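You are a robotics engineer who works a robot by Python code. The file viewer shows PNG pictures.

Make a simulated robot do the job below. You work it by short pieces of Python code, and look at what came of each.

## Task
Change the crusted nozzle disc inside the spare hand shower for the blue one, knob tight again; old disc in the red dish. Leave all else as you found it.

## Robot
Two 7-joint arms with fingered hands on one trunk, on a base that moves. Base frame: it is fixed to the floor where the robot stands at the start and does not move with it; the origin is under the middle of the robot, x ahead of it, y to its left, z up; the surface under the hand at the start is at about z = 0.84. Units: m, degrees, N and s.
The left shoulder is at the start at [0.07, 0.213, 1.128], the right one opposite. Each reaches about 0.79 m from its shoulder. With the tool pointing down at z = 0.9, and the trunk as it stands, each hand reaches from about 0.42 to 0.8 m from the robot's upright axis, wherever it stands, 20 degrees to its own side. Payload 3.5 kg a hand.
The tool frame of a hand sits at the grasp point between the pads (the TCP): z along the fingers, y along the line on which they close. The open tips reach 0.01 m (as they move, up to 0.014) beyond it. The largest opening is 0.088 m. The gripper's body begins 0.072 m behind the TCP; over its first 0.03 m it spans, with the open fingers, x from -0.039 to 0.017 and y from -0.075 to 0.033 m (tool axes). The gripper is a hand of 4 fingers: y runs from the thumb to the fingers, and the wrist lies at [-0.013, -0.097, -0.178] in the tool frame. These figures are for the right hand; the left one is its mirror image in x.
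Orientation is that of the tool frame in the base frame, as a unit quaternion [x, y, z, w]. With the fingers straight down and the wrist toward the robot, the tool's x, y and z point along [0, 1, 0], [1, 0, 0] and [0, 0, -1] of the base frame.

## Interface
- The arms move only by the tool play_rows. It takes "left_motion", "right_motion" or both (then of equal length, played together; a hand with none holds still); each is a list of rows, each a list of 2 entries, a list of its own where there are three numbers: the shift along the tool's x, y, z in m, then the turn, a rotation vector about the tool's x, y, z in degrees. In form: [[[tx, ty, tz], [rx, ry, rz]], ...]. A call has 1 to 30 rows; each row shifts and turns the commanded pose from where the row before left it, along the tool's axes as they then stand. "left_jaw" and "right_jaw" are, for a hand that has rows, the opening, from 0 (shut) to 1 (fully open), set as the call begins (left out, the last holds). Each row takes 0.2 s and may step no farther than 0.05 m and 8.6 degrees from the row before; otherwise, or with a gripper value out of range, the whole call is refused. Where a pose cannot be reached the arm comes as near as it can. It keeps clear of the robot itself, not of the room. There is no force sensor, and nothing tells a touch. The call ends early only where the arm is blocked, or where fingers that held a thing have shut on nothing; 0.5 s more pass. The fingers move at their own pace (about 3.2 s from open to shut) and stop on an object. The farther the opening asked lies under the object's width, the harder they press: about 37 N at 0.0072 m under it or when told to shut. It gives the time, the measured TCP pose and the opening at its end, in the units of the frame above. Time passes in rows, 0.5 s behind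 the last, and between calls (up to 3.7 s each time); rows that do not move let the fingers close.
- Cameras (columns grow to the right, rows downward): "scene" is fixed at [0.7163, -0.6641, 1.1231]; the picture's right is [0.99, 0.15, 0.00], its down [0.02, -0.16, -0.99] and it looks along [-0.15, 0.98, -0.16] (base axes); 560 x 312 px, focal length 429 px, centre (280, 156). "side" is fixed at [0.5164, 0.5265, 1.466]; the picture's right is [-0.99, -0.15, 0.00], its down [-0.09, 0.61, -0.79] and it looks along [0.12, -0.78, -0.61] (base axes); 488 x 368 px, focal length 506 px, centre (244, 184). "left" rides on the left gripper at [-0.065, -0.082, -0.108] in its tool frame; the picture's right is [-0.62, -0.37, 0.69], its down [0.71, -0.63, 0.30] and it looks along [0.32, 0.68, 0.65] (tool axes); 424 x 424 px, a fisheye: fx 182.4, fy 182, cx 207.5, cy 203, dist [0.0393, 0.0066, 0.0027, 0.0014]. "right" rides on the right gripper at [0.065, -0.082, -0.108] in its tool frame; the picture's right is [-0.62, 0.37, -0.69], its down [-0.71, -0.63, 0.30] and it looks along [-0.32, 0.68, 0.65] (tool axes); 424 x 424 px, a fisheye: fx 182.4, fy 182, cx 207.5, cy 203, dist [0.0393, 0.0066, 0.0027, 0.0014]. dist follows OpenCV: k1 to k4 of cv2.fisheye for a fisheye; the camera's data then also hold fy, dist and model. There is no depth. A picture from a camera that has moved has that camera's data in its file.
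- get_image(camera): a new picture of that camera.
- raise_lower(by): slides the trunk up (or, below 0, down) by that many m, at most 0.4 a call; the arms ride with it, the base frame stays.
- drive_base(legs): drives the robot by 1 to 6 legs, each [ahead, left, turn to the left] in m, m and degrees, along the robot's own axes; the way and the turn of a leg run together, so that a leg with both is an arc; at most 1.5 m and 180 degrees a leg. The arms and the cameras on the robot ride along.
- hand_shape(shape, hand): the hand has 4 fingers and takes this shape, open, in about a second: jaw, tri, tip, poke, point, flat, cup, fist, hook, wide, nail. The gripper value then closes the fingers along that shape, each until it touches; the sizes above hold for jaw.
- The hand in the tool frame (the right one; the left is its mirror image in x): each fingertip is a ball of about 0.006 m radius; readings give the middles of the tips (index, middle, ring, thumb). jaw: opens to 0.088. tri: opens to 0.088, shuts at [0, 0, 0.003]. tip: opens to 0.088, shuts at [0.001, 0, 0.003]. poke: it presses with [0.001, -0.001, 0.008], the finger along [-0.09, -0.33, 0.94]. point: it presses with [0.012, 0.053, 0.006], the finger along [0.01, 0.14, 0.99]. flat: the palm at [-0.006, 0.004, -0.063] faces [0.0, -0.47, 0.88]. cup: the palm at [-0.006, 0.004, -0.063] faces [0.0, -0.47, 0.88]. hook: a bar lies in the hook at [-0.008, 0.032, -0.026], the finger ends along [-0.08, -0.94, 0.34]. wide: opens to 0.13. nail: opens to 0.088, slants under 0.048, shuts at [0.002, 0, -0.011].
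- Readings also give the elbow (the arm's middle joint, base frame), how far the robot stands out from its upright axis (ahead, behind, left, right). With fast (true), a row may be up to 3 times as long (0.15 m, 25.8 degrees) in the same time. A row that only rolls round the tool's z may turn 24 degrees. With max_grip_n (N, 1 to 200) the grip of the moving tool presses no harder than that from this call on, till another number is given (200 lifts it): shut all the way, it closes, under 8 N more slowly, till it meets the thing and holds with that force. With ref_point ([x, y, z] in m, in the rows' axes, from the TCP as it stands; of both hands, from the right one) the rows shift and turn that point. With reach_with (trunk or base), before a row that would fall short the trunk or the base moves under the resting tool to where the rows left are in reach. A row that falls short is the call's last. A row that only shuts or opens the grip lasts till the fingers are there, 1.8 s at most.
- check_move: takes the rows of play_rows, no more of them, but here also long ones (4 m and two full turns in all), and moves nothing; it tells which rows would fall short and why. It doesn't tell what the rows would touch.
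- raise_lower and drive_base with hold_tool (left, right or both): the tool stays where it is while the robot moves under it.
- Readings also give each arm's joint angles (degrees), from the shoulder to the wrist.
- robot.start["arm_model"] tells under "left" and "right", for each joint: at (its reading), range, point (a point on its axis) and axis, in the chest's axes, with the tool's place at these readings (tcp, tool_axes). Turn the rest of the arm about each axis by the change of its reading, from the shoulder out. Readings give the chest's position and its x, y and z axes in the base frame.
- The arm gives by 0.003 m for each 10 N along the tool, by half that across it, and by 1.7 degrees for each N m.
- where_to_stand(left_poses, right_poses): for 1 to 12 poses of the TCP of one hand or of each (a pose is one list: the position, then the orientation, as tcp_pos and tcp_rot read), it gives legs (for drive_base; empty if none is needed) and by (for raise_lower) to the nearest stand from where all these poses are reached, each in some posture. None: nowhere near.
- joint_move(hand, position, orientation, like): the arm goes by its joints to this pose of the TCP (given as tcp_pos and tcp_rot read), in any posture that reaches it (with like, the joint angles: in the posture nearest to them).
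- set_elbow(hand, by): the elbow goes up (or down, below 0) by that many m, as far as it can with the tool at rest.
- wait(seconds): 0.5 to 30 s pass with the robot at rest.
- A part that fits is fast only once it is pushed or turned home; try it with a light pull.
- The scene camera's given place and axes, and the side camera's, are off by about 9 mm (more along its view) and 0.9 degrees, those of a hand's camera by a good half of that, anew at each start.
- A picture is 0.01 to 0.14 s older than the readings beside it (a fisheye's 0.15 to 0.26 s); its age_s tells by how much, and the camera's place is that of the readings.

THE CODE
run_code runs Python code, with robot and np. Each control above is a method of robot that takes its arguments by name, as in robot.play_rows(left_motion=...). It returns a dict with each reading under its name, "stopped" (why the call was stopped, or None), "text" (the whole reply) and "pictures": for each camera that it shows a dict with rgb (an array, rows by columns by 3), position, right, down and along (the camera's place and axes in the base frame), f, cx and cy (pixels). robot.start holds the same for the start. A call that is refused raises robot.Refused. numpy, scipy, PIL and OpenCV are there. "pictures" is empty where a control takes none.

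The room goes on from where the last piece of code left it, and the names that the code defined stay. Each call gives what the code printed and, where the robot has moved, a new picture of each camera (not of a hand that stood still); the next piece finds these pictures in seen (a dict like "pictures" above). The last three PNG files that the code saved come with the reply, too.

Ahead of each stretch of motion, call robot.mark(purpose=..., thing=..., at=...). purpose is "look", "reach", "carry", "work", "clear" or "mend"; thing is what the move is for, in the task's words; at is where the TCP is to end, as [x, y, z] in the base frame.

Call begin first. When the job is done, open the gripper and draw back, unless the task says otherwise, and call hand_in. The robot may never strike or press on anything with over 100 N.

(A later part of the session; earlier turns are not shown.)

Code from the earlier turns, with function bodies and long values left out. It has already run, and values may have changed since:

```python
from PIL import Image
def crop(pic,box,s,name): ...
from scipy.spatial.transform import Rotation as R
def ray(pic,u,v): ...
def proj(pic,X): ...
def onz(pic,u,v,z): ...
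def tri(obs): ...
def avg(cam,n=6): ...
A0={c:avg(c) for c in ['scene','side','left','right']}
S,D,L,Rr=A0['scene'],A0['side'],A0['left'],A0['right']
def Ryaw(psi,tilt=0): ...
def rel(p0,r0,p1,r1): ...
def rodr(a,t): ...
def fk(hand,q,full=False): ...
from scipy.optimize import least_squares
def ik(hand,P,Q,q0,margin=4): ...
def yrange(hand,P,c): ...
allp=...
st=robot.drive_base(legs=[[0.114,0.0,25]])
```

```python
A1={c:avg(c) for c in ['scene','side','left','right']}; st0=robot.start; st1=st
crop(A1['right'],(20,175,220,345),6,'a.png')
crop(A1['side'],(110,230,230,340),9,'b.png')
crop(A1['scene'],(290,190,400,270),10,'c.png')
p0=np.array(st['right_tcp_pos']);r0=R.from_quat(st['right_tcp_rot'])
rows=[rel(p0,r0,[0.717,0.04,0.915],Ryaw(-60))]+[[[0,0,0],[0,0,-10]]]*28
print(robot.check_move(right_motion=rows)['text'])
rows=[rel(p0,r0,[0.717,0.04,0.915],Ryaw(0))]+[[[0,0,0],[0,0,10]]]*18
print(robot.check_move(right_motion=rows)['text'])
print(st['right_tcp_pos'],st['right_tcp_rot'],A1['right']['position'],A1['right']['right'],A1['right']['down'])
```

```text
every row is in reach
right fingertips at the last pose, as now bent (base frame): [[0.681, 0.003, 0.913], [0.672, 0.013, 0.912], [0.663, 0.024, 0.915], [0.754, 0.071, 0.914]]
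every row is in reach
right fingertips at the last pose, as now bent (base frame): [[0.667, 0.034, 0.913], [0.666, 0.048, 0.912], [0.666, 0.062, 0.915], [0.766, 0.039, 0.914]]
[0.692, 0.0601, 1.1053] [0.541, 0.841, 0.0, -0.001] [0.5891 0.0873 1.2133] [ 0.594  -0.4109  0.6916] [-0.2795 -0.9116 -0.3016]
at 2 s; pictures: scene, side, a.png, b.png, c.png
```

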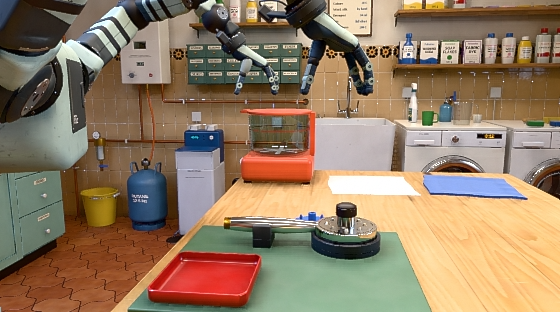

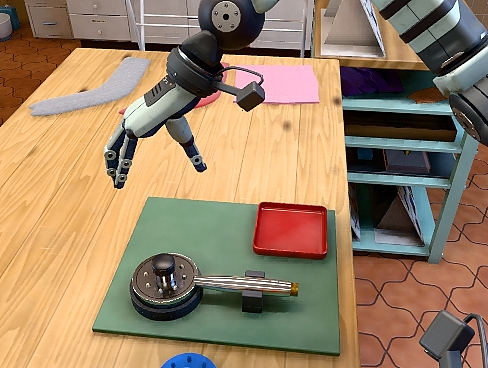

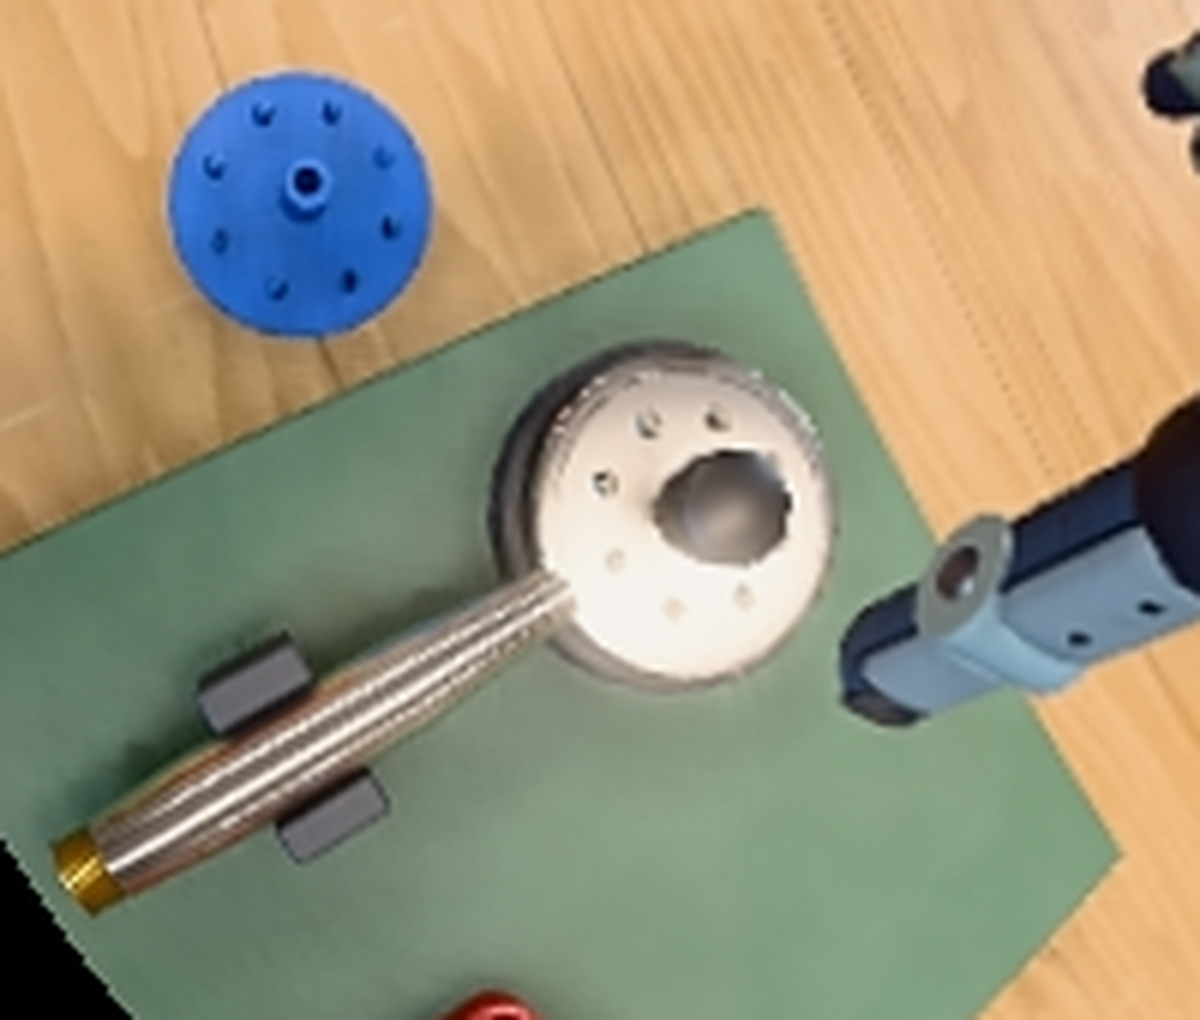

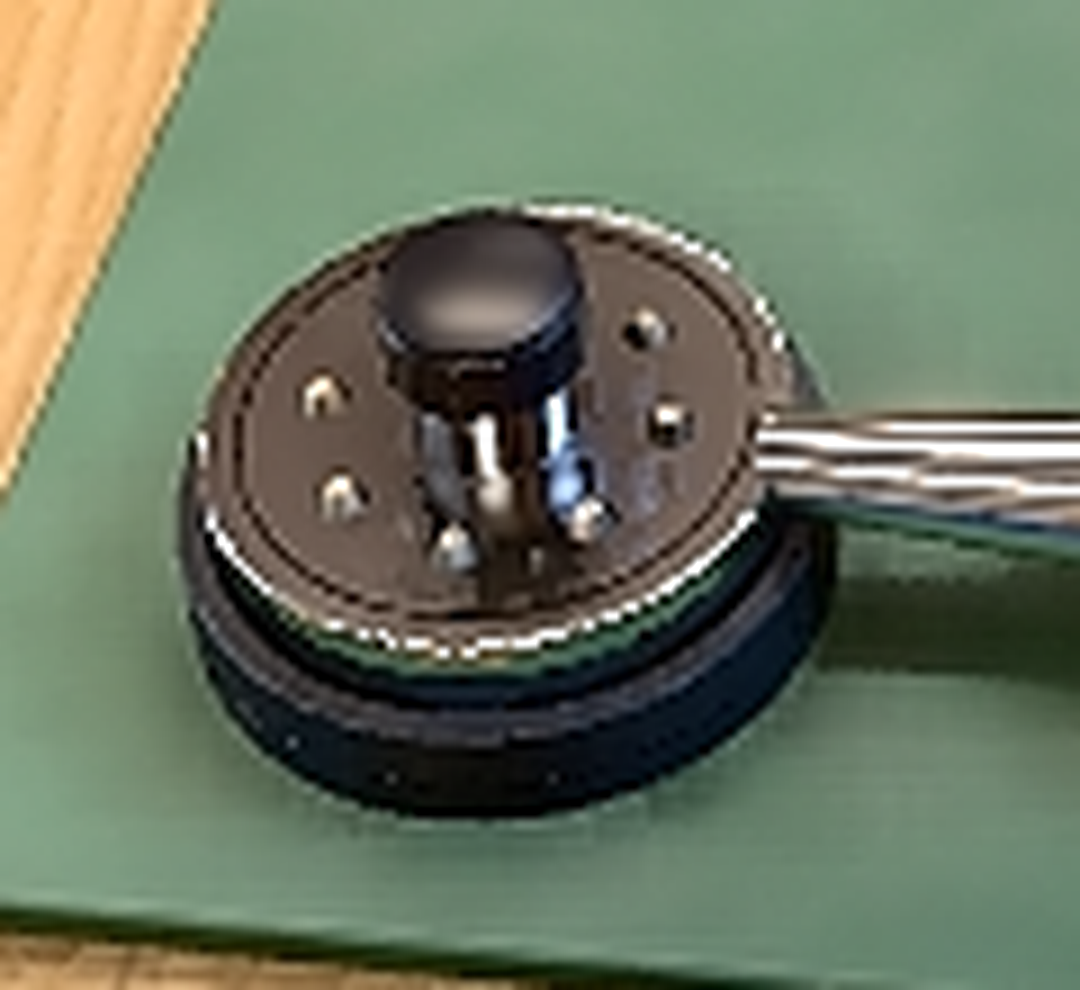

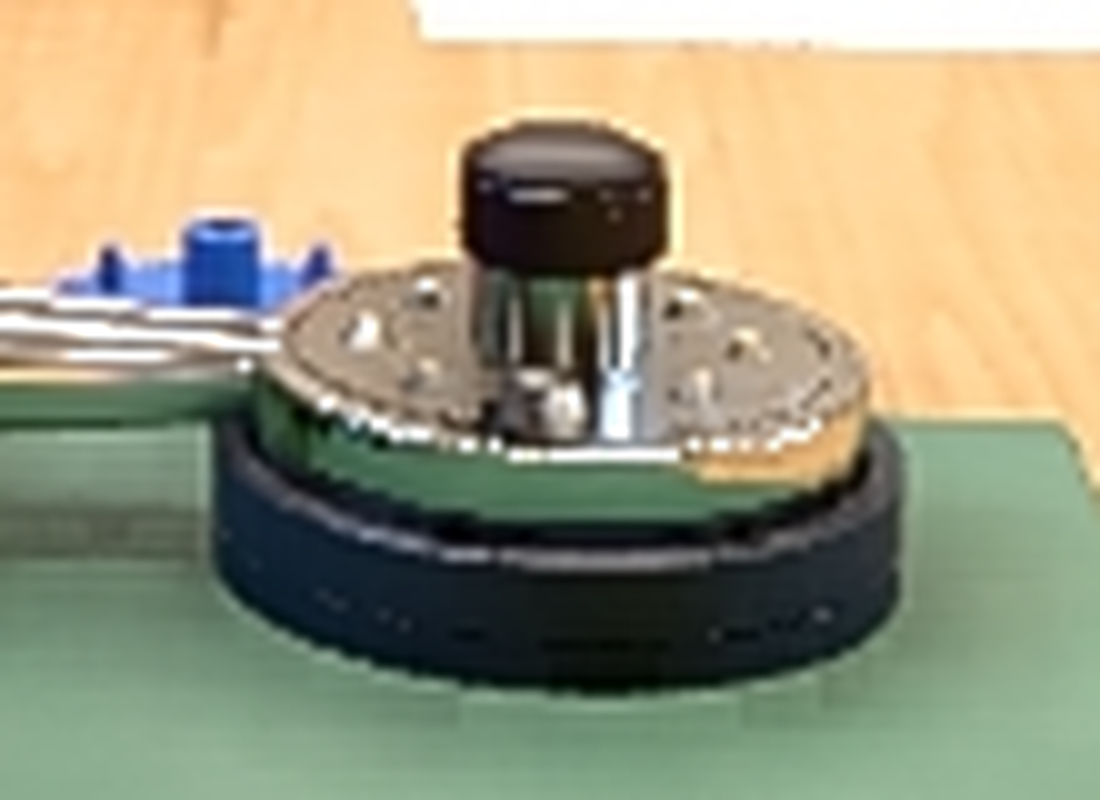

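```python
LOG=[]
cmd={'p':np.array(st['right_tcp_pos']),'r':R.from_quat(st['right_tcp_rot'])}
def yaw_of(r):
    y=r.apply([0,1,0]);return np.degrees(np.arctan2(y[1],y[0]))
cmd['psi']=yaw_of(cmd['r'])
def show(s):
    r=R.from_quat(s['right_tcp_rot']);z=r.apply([0,0,1])
    print('t',s['t'],'stopped',s['stopped'],'pos',s['right_tcp_pos'],'yaw %.1f'%yaw_of(r),'tilt',np.degrees(z[:2]).round(2),'gap',s['right_finger_gap'])
    print('  err mm',((np.array(s['right_tcp_pos'])-cmd['p'])*1000).round(1),'tips',s['right_fingertips'],'q',s['right_joint angles'],'chest',s['chest position'])
def plan(wps,v=0.03,w=8.0,ease=True):
    # wps: list of (pos, psi); a smooth timing over the whole polyline
    P=[cmd['p']]+[np.array(a[0],float) for a in wps];Y=[cmd['psi']]+[a[1] for a in wps]
    vs=[a[2] if len(a)>2 else v for a in wps]
    T=np.r_[0,np.cumsum([max(np.linalg.norm(P[i+1]-P[i])/vs[i],abs(Y[i+1]-Y[i])/w,1e-6) for i in range(len(wps))])]
    n=int(np.ceil(T[-1]+(1 if ease and T[-1]>1.5 else 0)-1e-6));n=max(n,1)
    d=np.ones(n)
    if ease and T[-1]>1.5: d[0]=d[-1]=0.5
    ts=np.cumsum(d)/d.sum()*T[-1]
    P=np.array(P)
    return [(np.array([np.interp(t,T,P[:,k]) for k in range(3)]),np.interp(t,T,Y)) for t in ts]
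def torows(poses):
    p,r=cmd['p'],cmd['r'];rows=[]
    for a in poses:
        r1=a[2] if len(a)>2 else Ryaw(a[1]);row=rel(p,r,a[0],r1);row=[[round(x,7) for x in row[0]],[round(x,5) for x in row[1]]];rows.append(row);p,r=a[0],r1
    return rows,p,r
def play(poses,gap=None,tag='',**kw):
    global st
    for i in range(0,len(poses),30):
        ch=poses[i:i+30];rows,p,r=torows(ch)
        k=dict(kw)
        if gap is not None:k['right_jaw']=float(np.clip(gap/0.088,0,1))
        st=robot.play_rows(right_motion=rows,**k)
        cmd.update(p=p,r=r,psi=ch[-1][1]);LOG.append((tag,dict(cmd),st))
        if st['stopped']: print(st['text']);break
    show(st);return st
def hold(n=1): return [(cmd['p'],cmd['psi'],cmd['r'])]*n
def chk(poses):
    print(robot.check_move(right_motion=torows(poses[:30])[0])['text'].split('\n')[0])
SN={}
def snap(name,n=4):
    SN[name]={c:avg(c,n) for c in ['scene','side','right']};SN[name]['st']=st;SN[name]['cmd']=dict(cmd);return SN[name]
SN['s0']=dict(A0,st=st0);SN['s1']=dict(A1,st=st1)
robot.mark(purpose='reach',thing='knob of the hand shower',at=[0.717,0.04,0.915])
st=robot.hand_shape(shape='tri',hand='right');show(st)
ps=plan([([0.712,0.044,1.02],-45)]);chk(ps)
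play(ps,gap=0.06);a=snap('s2')
crop(a['right'],(20,130,280,390),5,'a.png')
```

```text
t 3.2 stopped None pos [0.6921, 0.0599, 1.1053] yaw 24.5 tilt [-0.1   0.06] gap 0.0864
  err mm [ 0.1 -0.2  0. ] tips [[0.0072, 0.0488, 0.0021], [-0.0065, 0.0497, 0.0034], [-0.0208, -0.0058, -0.0431], [-0.0001, -0.0499, 0.0012]] q [144.0, 36.1, 56.2, 98.8, 64.6, -9.9, -29.1] chest [0.1119, 0.0245, 1.1279]
every row is in reach
t 6.2 stopped None pos [0.7116, 0.0424, 1.0205] yaw -45.0 tilt [ 0.09 -0.21] gap 0.0573
  err mm [-0.4 -1.6  0.5] tips [[0.0072, 0.036, 0.0027], [-0.0074, 0.0362, 0.0028], [-0.0214, -0.0058, -0.0466], [-0.0003, -0.0361, 0.0021]] q [136.7, 0.1, 28.4, 83.5, 70.4, -27.9, 38.6] chest [0.1109, 0.0255, 1.1288]
at 6 s; pictures: scene, right, side, a.png
```

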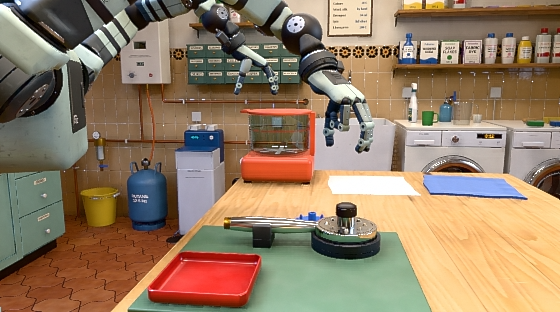

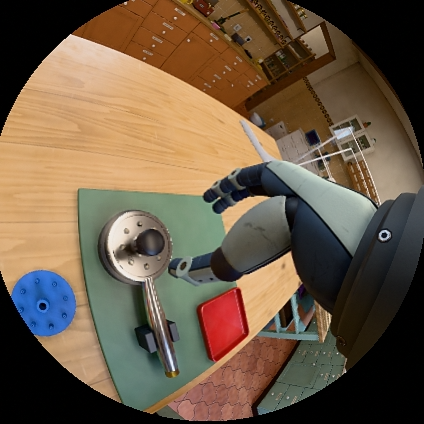

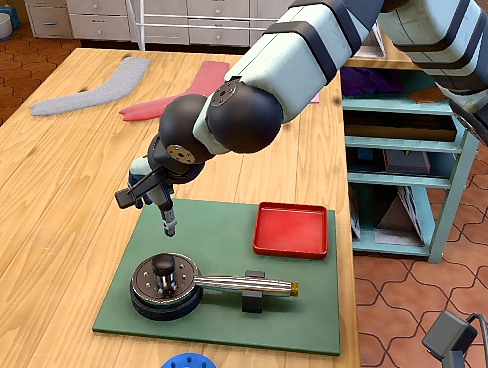

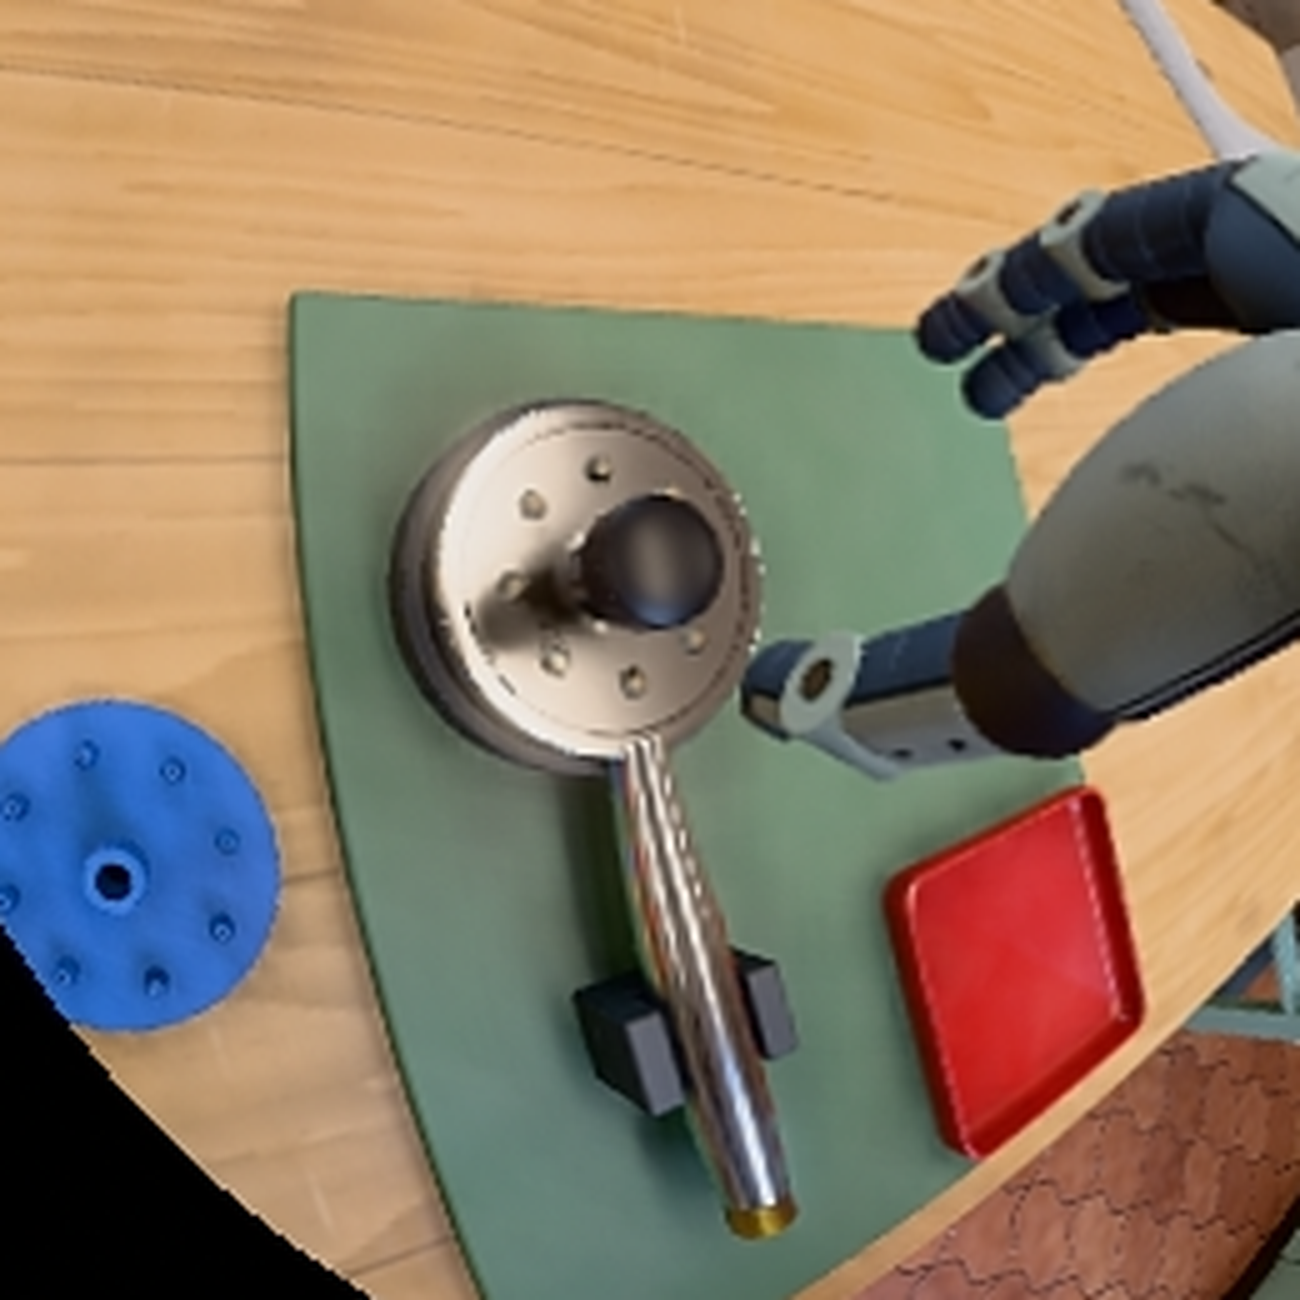

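```python
ps=plan([([0.717,0.041,0.965],-130)]);chk(ps)
play(ps);a=snap('s3')
crop(a['right'],(20,110,280,370),5,'a.png')
crop(a['scene'],(290,130,410,270),8,'c.png')
```

```text
right hand would fall short: row 7, 8, 9, 10, 11, 12 (row 7: the arm would meet the robot's body; short by 0.004 m and 6.0 degrees; another posture of the arm reaches the last pose; with reach_with the robot looks for a place from which the rows are in reach)
t 8.3 stopped None pos [0.7136, 0.0417, 0.9913] yaw -88.9 tilt [ 0.   -0.34] gap 0.0573
  err mm [-3.4  0.7 26.3] tips [[0.0072, 0.036, 0.0027], [-0.0074, 0.0362, 0.0028], [-0.0214, -0.0058, -0.0466], [-0.0003, -0.0361, 0.0021]] q [116.8, -21.7, -11.7, 52.8, 67.2, -78.9, 58.9] chest [0.111, 0.026, 1.1288]
at 8 s; pictures: scene, right, side, a.png, c.png
```

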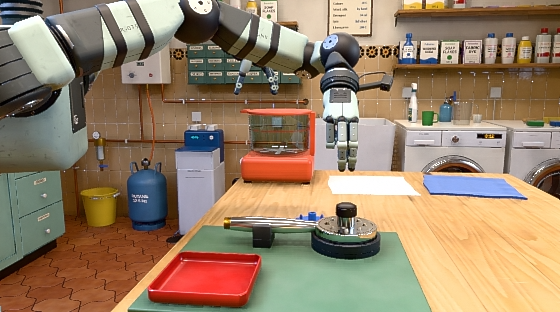

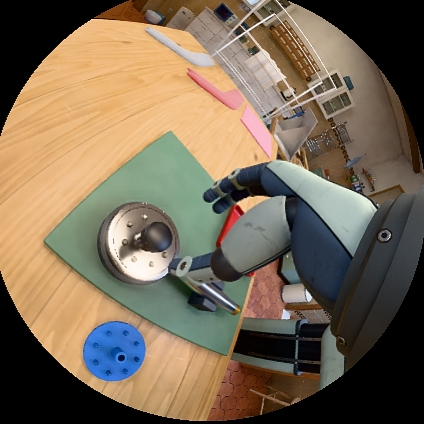

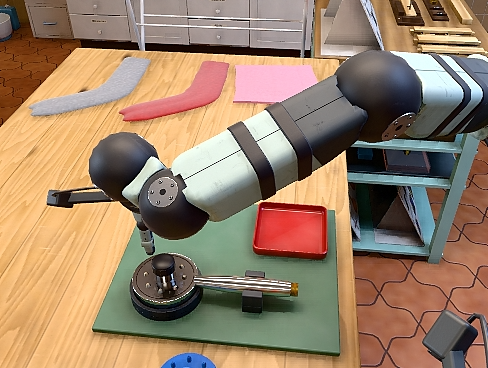

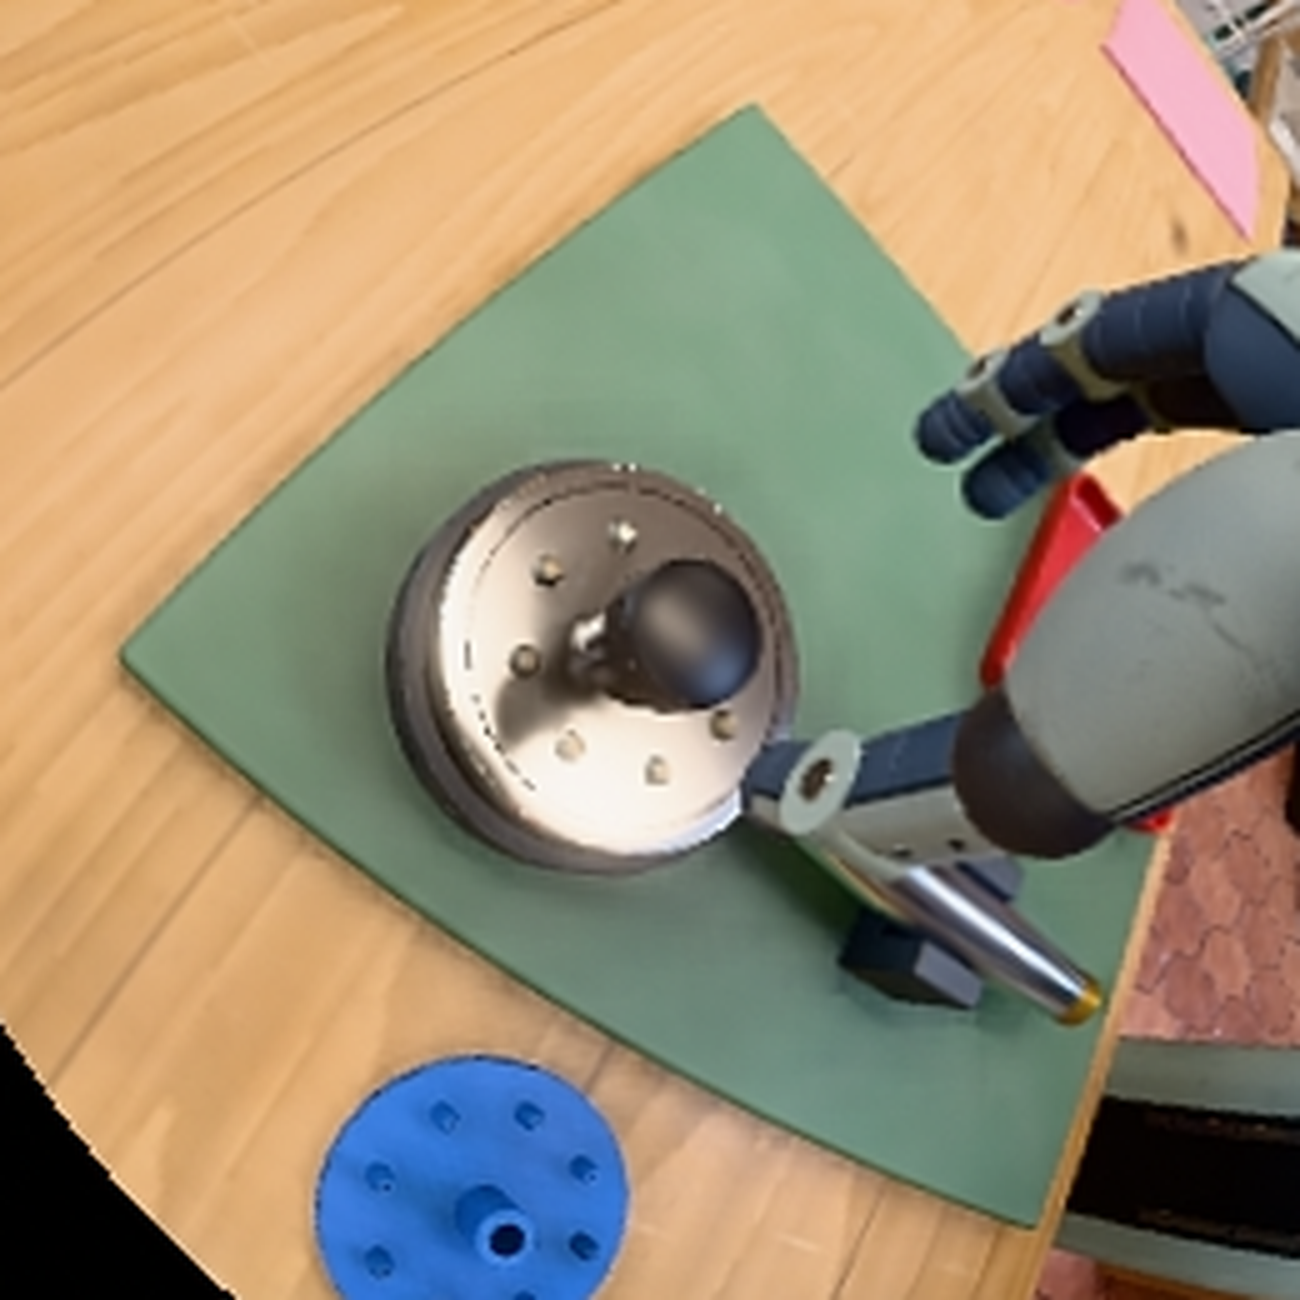

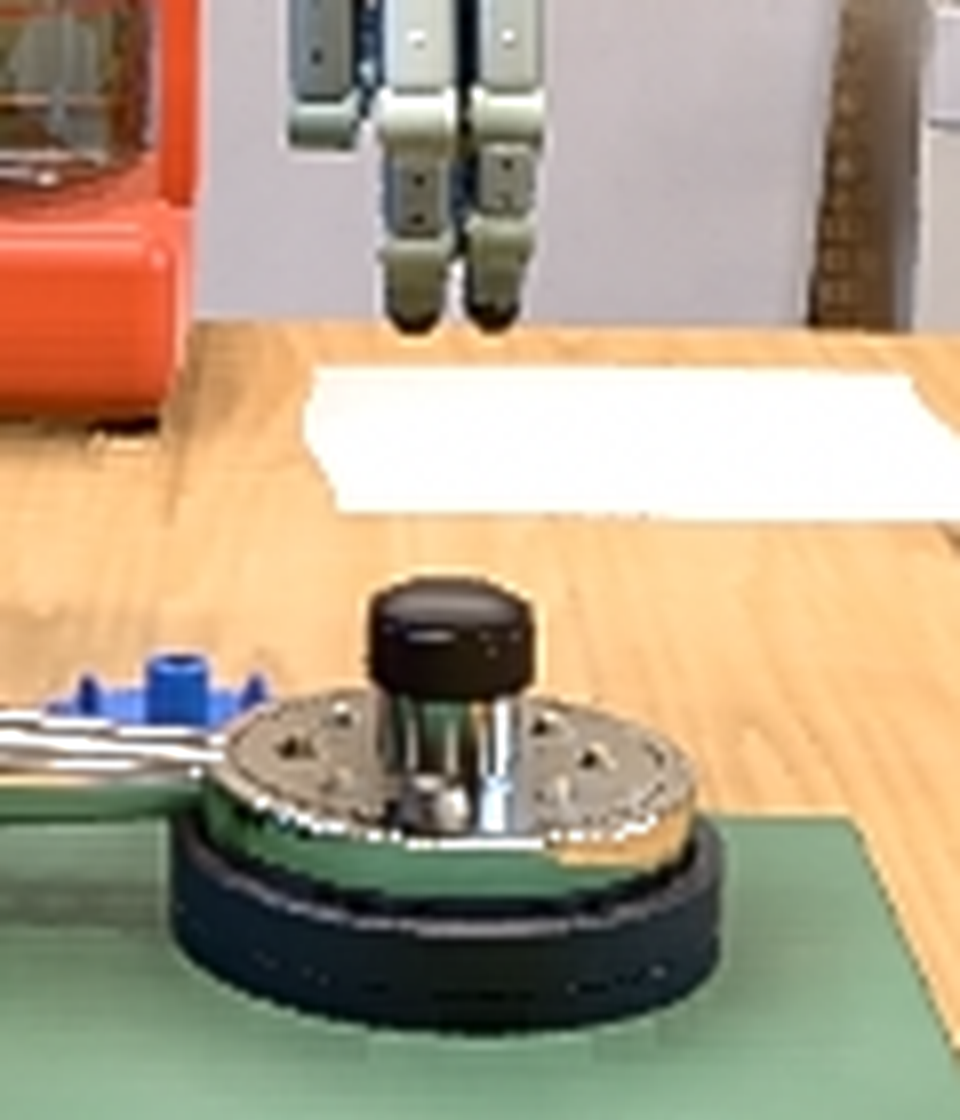

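```python
print([l for l in st['text'].split('\n') if not l.startswith(('left','right_'))])
def C(box,s,l): return [(box[0]+u/s,box[1]+v/s) for u,v in l]
OBS=[] # (snap,cam,name,u,v)
def add(sn,cam,box,s,**k):
    for n,l in k.items():
        if not isinstance(l,list): l=[l]
        for u,v in C(box,s,l): OBS.append([sn,cam,n,u,v])
add('s0','right',(0,70),7,hub=(263,153),pn=[(612,245),(580,290),(597,345),(665,382),(733,368),(762,330)])
add('s0','right',(0,70),5,mpp=(500,110),mpm=(872,512),mmm=(417,1095))
add('s1','right',(20,175),6,hub=(307,181),mpp=(765,206),mpm=(1125,855),pn=[(716,419),(649,425),(606,484),(615,559),(675,607),(743,598)],bn=[(264,109),(333,108),(386,154),(393,224),(351,277),(278,285),(220,236),(214,162)])
add('s2','right',(20,130),5,hub=(114,881),mpp=(294,293),pn=[(599,467),(532,504),(512,584),(556,661),(633,681),(695,641)],bn=[(84,757),(174,770),(227,841),(223,932),(155,984),(66,976),(4,901),(13,807)])
add('s3','right',(20,110),5,hub=(507,1240),mpp=(121,655),mpm=(753,102),mmp=(1035,1225),pn=[(623,534),(548,569),(525,660),(571,746),(658,770),(722,725)],bn=[(447,1120),(535,1119),(590,1172),(590,1250),(382,1266),(383,1183)])
add('s1','side',(110,230),9,pn=[(322,393),(341,492),(452,545),(587,515),(668,420),(645,326)])
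add('s1','side',(0,0),1,mpp=(92.7,329),mpm=(148.7,197),mmp=(339.5,352.5),mmm=(335.5,210.5))
add('s1','scene',(290,190),10,hub=(222,226),mpp=(1063,423),pn=[(428,290),(366,326),(427,370),(703,380),(748,340),(682,298)])
add('s1','scene',(0,0),1,mmp=(203,225.8),mmm=(128,310))
def cpic(pic,d):
    B=np.array([pic['right'],pic['down'],pic['along']]).T
    U,_,V=np.linalg.svd(B);B=U@V
    B2=B@R.from_rotvec(d[3:]).as_matrix();q=dict(pic)
    q['position']=np.array(pic['position'])+B@d[:3];q['right'],q['down'],q['along']=B2.T;return q
def tipsw(s): return np.array(s['right_tcp_pos'])+R.from_quat(s['right_tcp_rot']).apply(np.array(s['right_fingertips']))
for o in OBS:
    if o[2] in('pn','bn'):
        X=onz(SN[o[0]][o[1]],o[3],o[4],0.884 if o[2]=='pn' else 0.856);c=[0.716,0.04] if o[2]=='pn' else [0.653,0.178]
        print(o[0],o[1],o[2],X[:2].round(3),round(np.degrees(np.arctan2(X[1]-c[1],X[0]-c[0]))))
crop(SN['s1']['side'],(90,130,230,200),8,'a.png');crop(SN['s1']['scene'],(280,50,400,110),10,'b.png');crop(SN['s2']['scene'],(300,110,400,170),10,'c.png')
```

```text
['t: 8.3', "right hand out of reach, approached as far as the arm can: row 7 (row 7: the arm would meet the robot's body; short by 0.004 m and 6.0 degrees)", "right joints allow a turn about the tool's z of: [0.0, -260.0]", 'trunk travel left (down, up): [-0.691, 0.149]', 'robot x, y, heading: [0.1125, 0.0229, 24.2]', 'stands out: [0.679, 0.265, 0.476, 0.288]', 'chest position: [0.111, 0.026, 1.1288]', 'chest axes: [[0.9107, 0.413, -0.0036], [-0.413, 0.9107, -0.0011], [0.0028, 0.0025, 1.0]]']
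s0 right pn [0.721 0.077] 82
s0 right pn [0.7   0.065] 122
s0 right pn [0.692 0.044] 170
s0 right pn [0.702 0.022] -127
s0 right pn [0.726 0.016] -67
s0 right pn [0.746 0.024] -28
s1 right pn [0.737 0.063] 48
s1 right pn [0.715 0.071] 91
s1 right pn [0.694 0.061] 136
s1 right pn [0.686 0.04 ] -179
s1 right pn [0.696 0.018] -132
s1 right pn [0.717 0.009] -87
s1 right bn [0.644 0.209] 106
s1 right bn [0.666 0.203] 63
s1 right bn [0.678 0.183] 12
s1 right bn [0.672 0.161] -42
s1 right bn [0.653 0.15 ] -90
s1 right bn [0.631 0.155] -134
s1 right bn [0.619 0.175] -174
s1 right bn [0.624 0.197] 147
s2 right pn [0.754 0.034] -9
s2 right pn [0.743 0.056] 30
s2 right pn [0.721 0.064] 78
s2 right pn [0.699 0.054] 140
s2 right pn [0.691 0.032] -161
s2 right pn [0.7   0.009] -117
s2 right bn [0.685 0.179] 1
s2 right bn [0.68  0.156] -39
s2 right bn [0.661 0.145] -77
s2 right bn [0.637 0.15 ] -119
s2 right bn [0.627 0.17 ] -163
s2 right bn [0.632 0.191] 148
s2 right bn [0.651 0.203] 94
s2 right bn [0.674 0.198] 44
s3 right pn [0.743 0.007] -51
s3 right pn [0.751 0.03 ] -16
s3 right pn [0.741 0.051] 25
s3 right pn [0.719 0.06 ] 82
s3 right pn [0.697 0.049] 155
s3 right pn [0.689 0.027] -155
s3 right bn [0.681 0.152] -43
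s3 right bn [0.661 0.14 ] -78
s3 right bn [0.639 0.145] -113
s3 right bn [0.627 0.165] -153
s3 right bn [0.675 0.193] 34
s3 right bn [0.686 0.174] -7
s1 side pn [0.745 0.027] -24
s1 side pn [0.735 0.048] 23
s1 side pn [0.713 0.056] 99
s1 side pn [0.693 0.047] 164
s1 side pn [0.685 0.024] -153
s1 side pn [0.694 0.004] -121
s1 scene pn [0.699 0.101] 106
s1 scene pn [0.688 0.078] 126
s1 scene pn [0.7   0.055] 137
s1 scene pn [0.747 0.057] 28
s1 scene pn [0.756 0.08 ] 45
s1 scene pn [0.745 0.103] 65
at 8 s; pictures: a.png, b.png, c.png
```

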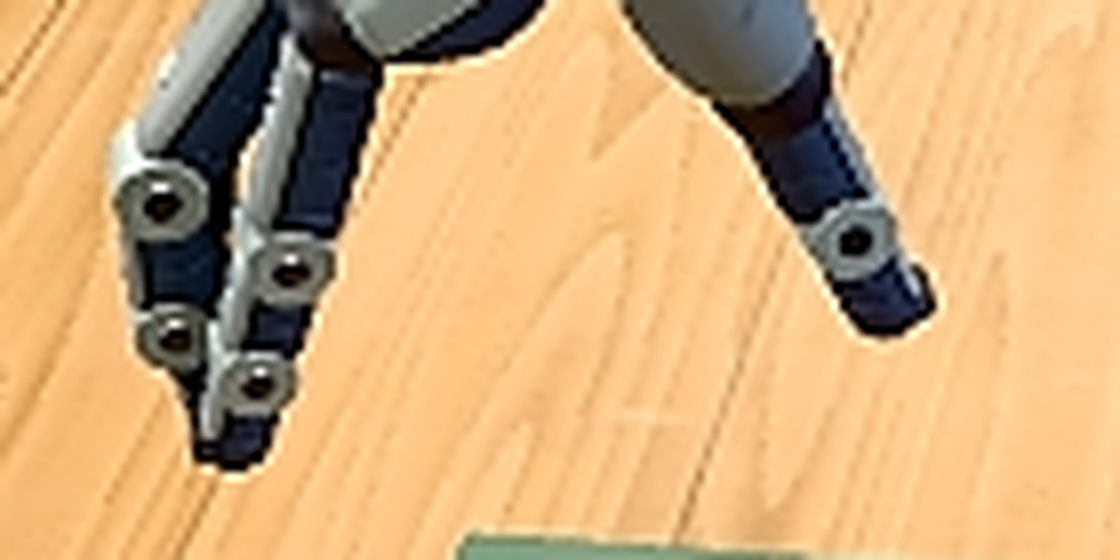

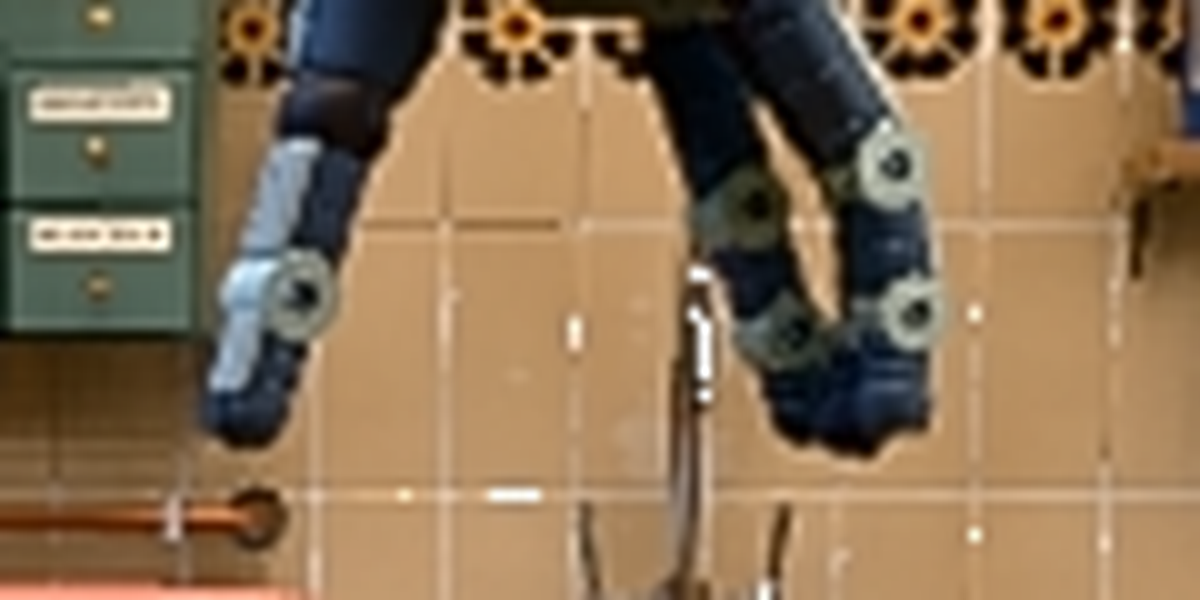

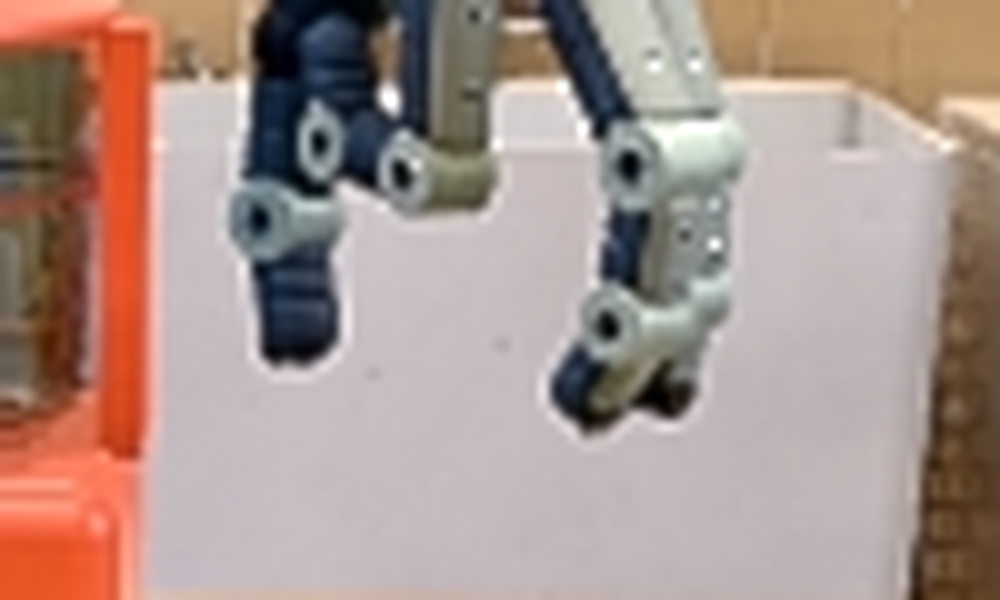

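```python
from PIL import ImageDraw
idx={('s0','right','pn'):[2,3,4,5,6,7],('s1','right','pn'):[1,2,3,4,5,6],('s1','right','bn'):[2,1,0,7,6,5,4,3],
('s2','right','pn'):[0,1,2,3,4,5],('s2','right','bn'):[0,7,6,5,4,3,2,1],('s3','right','pn'):[7,0,1,2,3,4],('s3','right','bn'):[7,6,5,4,1,0],
('s1','side','pn'):[0,1,2,3,4,5],('s1','scene','pn'):[3,4,5,7,0,1]}
cnt={}
for o in OBS:
    k=tuple(o[:3])
    if k in idx:
        i=cnt.get(k,0);cnt[k]=i+1;o[2]=o[2]+str(idx[k][i])
# fix s3 bn order
for o in OBS:
    if o[0]=='s3' and o[2][:2]=='bn':
        X=onz(SN['s3']['right'],o[3],o[4],0.856);o[2]='bn%d'%(round((np.degrees(np.arctan2(X[1]-0.170,X[0]-0.656))-8)/45)%8)
add('s1','side',(90,130),8,tip3=(882,300),tip0=(235,438))
add('s1','scene',(280,50),10,tip3=(250,412))
add('s2','scene',(300,110),10,tip3=(300,328),tip1=(588,393))
add('s3','scene',(290,130),8,tip1=(413,303),tip0=(493,301))
add('s3','right',(20,110),5,tip0=(947,433),tip1=(992,489))
names=['hub','mpp','mpm','mmp','mmm']
def unpack(x):
    d={'right':x[0:6],'scene':x[6:12],'side':x[12:18]}
    g=dict(px=x[18],py=x[19],pz=x[20],pr=x[21],pa=x[22],bx=x[23],by=x[24],bz=x[25],ba=x[26],hz=x[27],mz=x[28])
    m={n:np.r_[x[29+2*i:31+2*i],x[28]] for i,n in enumerate(names[1:])}
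    return d,g,m
def point(n,g,m,sn):
    if n[:2]=='pn':a=np.radians(g['pa']+45*int(n[2]));return np.array([g['px']+g['pr']*np.cos(a),g['py']+g['pr']*np.sin(a),g['pz']])
    if n[:2]=='bn':a=np.radians(g['ba']+45*int(n[2]));return np.array([g['bx']+g['pr']*np.cos(a),g['by']+g['pr']*np.sin(a),g['bz']])
    if n=='hub':return np.array([g['bx'],g['by'],g['hz']])
    if n[:3]=='tip':return tipsw(SN[sn]['st'])[int(n[3])]
    return m[n]
def ba():
    global CAL,G,M,SE
    sns=sorted({o[0] for o in OBS if o[1]=='right'})
    def res(x):
        d,g,m=unpack(x);out=[];cache={}
        for sn,cam,n,u,v in OBS:
            if (sn,cam) not in cache:
                dd=d[cam]+(x[37+6*sns.index(sn):43+6*sns.index(sn)] if cam=='right' else 0);cache[sn,cam]=cpic(SN[sn][cam],dd)
            out+=list((proj(cache[sn,cam],point(n,g,m,sn))[0]-[u,v])/(0.8 if n[:3]=='tip' else 0.5))
        out+=list(d['right']/np.r_[[0.004]*3,[0.008]*3])+list(d['scene']/np.r_[[0.008]*3,[0.012]*3])+list(d['side']/np.r_[[0.008]*3,[0.012]*3])
        out+=list(x[37:]/np.tile(np.r_[[0.0004]*3,[0.0015]*3],len(sns)))
        return np.array(out)
    x0=np.r_[np.zeros(18),0.717,0.036,0.884,0.03,2,0.653,0.176,0.856,8,0.868,0.853,0.806,0.12,0.812,-0.18,0.453,0.107,0.458,-0.195,np.zeros(6*len(sns))]
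    s=least_squares(res,x0,loss='soft_l1',x_scale='jac');CAL,G,M=unpack(s.x)
    SE={sn:s.x[37+6*i:43+6*i] for i,sn in enumerate(sns)}
    sd=np.sqrt(np.diag(np.linalg.inv(s.jac.T@s.jac)))
    for k in CAL:print(k,(CAL[k][:3]*1000).round(1),np.degrees(CAL[k][3:]).round(2))
    print({k:(round(float(v),4),round(float(sd[18+i]),4)) for i,(k,v) in enumerate(G.items())},{k:v.round(4) for k,v in M.items()})
    r=res(s.x)[:2*len(OBS)].reshape(-1,2);print('rms',np.sqrt((r**2).mean()),[(o[:3],e.round(1)) for o,e in zip(OBS,r) if np.linalg.norm(e)>2])
ba()
def cp(sn,cam): return cpic(SN[sn][cam],CAL[cam]+(SE.get(sn,0) if cam=='right' else 0))
def circ(x,y,z,r,n=72):
    a=np.linspace(0,2*np.pi,n,endpoint=False);return np.c_[x+r*np.cos(a),y+r*np.sin(a),np.full(n,z)]
def over(pic,box,s,sets,name):
    im=Image.fromarray(pic['rgb']).crop(box);im=im.resize((im.width*s,im.height*s),Image.LANCZOS);dr=ImageDraw.Draw(im)
    cols=['red','lime','yellow','cyan','magenta','orange','white']
    for i,X in enumerate(sets):
        for u,v in proj(pic,X):
            u=(u-box[0])*s;v=(v-box[1])*s;dr.ellipse([u-1.5,v-1.5,u+1.5,v+1.5],fill=cols[i%7])
    im.save(name)
px,py=G['px'],G['py']
Sc=cp('s1','scene')
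def zat(pic,u,v,x,y):
    o,d=ray(pic,u,v);t=((np.array([x,y])-o[:2])@d[:2])/(d[:2]@d[:2]);return (o+t*d).round(4)
for nm,(u,v),dy in [('knob L',(461,210),0),('knob R',(668,210),0),('knob bottom front',(565,277),-0.017),('knob top front edge',(565,190),-0.017),('knob top back',(565,120),0.015),('boss L',(470,320),0),('boss R',(655,320),0),('rim front',(565,452),-0.05),('rim L',(255,360),0),('rim R',(872,370),0)]:
    print(nm,zat(Sc,290+u/10,190+v/10,px,py+dy))
```

```text
right [2.5 6.1 2.3] [-0.17 -0.12  0.06]
scene [-2.   2.2 18.8] [-0.6  -0.16  0.3 ]
side [ 4.   0.  -8.7] [ 0.02 -0.42  0.12]
{'px': (0.7152, 0.0004), 'py': (0.034, 0.0005), 'pz': (0.8904, 0.0008), 'pr': (0.0301, 0.0002), 'pa': (2.127, 0.369), 'bx': (0.6495, 0.0007), 'by': (0.172, 0.0009), 'bz': (0.8517, 0.0013), 'ba': (8.5217, 0.3813), 'hz': (0.8642, 0.0013), 'mz': (0.8505, 0.0011)} {'mpp': array([0.8057, 0.1163, 0.8505]), 'mpm': array([ 0.8175, -0.1929,  0.8505]), 'mmp': array([0.4475, 0.1018, 0.8505]), 'mmm': array([ 0.458 , -0.2043,  0.8505])}
rms 0.5071427027541133 []
knob L [0.6989 0.0337 0.9109]
knob R [0.7321 0.0335 0.9123]
knob bottom front [0.7158 0.017  0.9056]
knob top front edge [0.7155 0.017  0.9199]
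knob top back [0.7155 0.049  0.9224]
boss L [0.7007 0.0337 0.8922]
boss R [0.7305 0.0336 0.8936]
rim front [ 0.7162 -0.016   0.8885]
rim L [0.6658 0.0306 0.8848]
rim R [0.765 0.03  0.888]
at 8 s; pictures: none, as the robot has not moved
```

```python
sets=[circ(px,py,0.9056,0.0165),circ(px,py,0.921,0.0165),circ(px,py,0.888,0.015),circ(px,py,0.888,0.045),circ(px,py,0.888,0.05),circ(px,py,0.8505,0.056),circ(G['bx'],G['by'],0.846,0.04),circ(G['bx'],G['by'],G['hz'],0.007)]
over(cp('s3','right'),(70,190,210,390),6,sets,'a.png');over(cp('s1','scene'),(290,190,400,270),10,sets,'b.png');over(cp('s1','side'),(110,230,230,368),8,sets,'c.png')
def sync():
    cmd['p']=np.array(st['right_tcp_pos']);cmd['r']=R.from_quat(st['right_tcp_rot']);y=yaw_of(cmd['r']);cmd['psi']=y+360*round((cmd['psi']-y)/360)
sync();print(cmd)
def ok(poses):
    ps=poses if len(poses)<=30 else [poses[int(round(i))] for i in np.linspace(0,len(poses)-1,30)]
    t=robot.check_move(right_motion=torows(ps)[0])['text'].split('\n')[0]
    if not t.startswith('every'):print(t)
    return t.startswith('every')
for y0 in(-85,-80,-75):
    ps=plan([([px,py,0.916],y0)],v=0.02)
    ps+=[(np.array([px,py,0.916]),y) for y in np.arange(y0+15,240,15)]
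    print(y0,len(ps),ok(ps))
```

```text
{'p': array([0.7136, 0.0417, 0.9913]), 'r': Rotation.from_matrix(array([[ 9.99800022e-01,  1.99978202e-02,  5.99934607e-05],
                            [ 1.99978202e-02, -9.99782024e-01, -5.99934607e-03],
                            [-5.99934607e-05,  5.99934607e-03, -9.99982002e-01]])), 'psi': np.float64(-88.85411229336229)}
-85 26 True
-80 26 True
-75 25 True
at 8 s; pictures: scene, side, a.png, b.png, c.png
```

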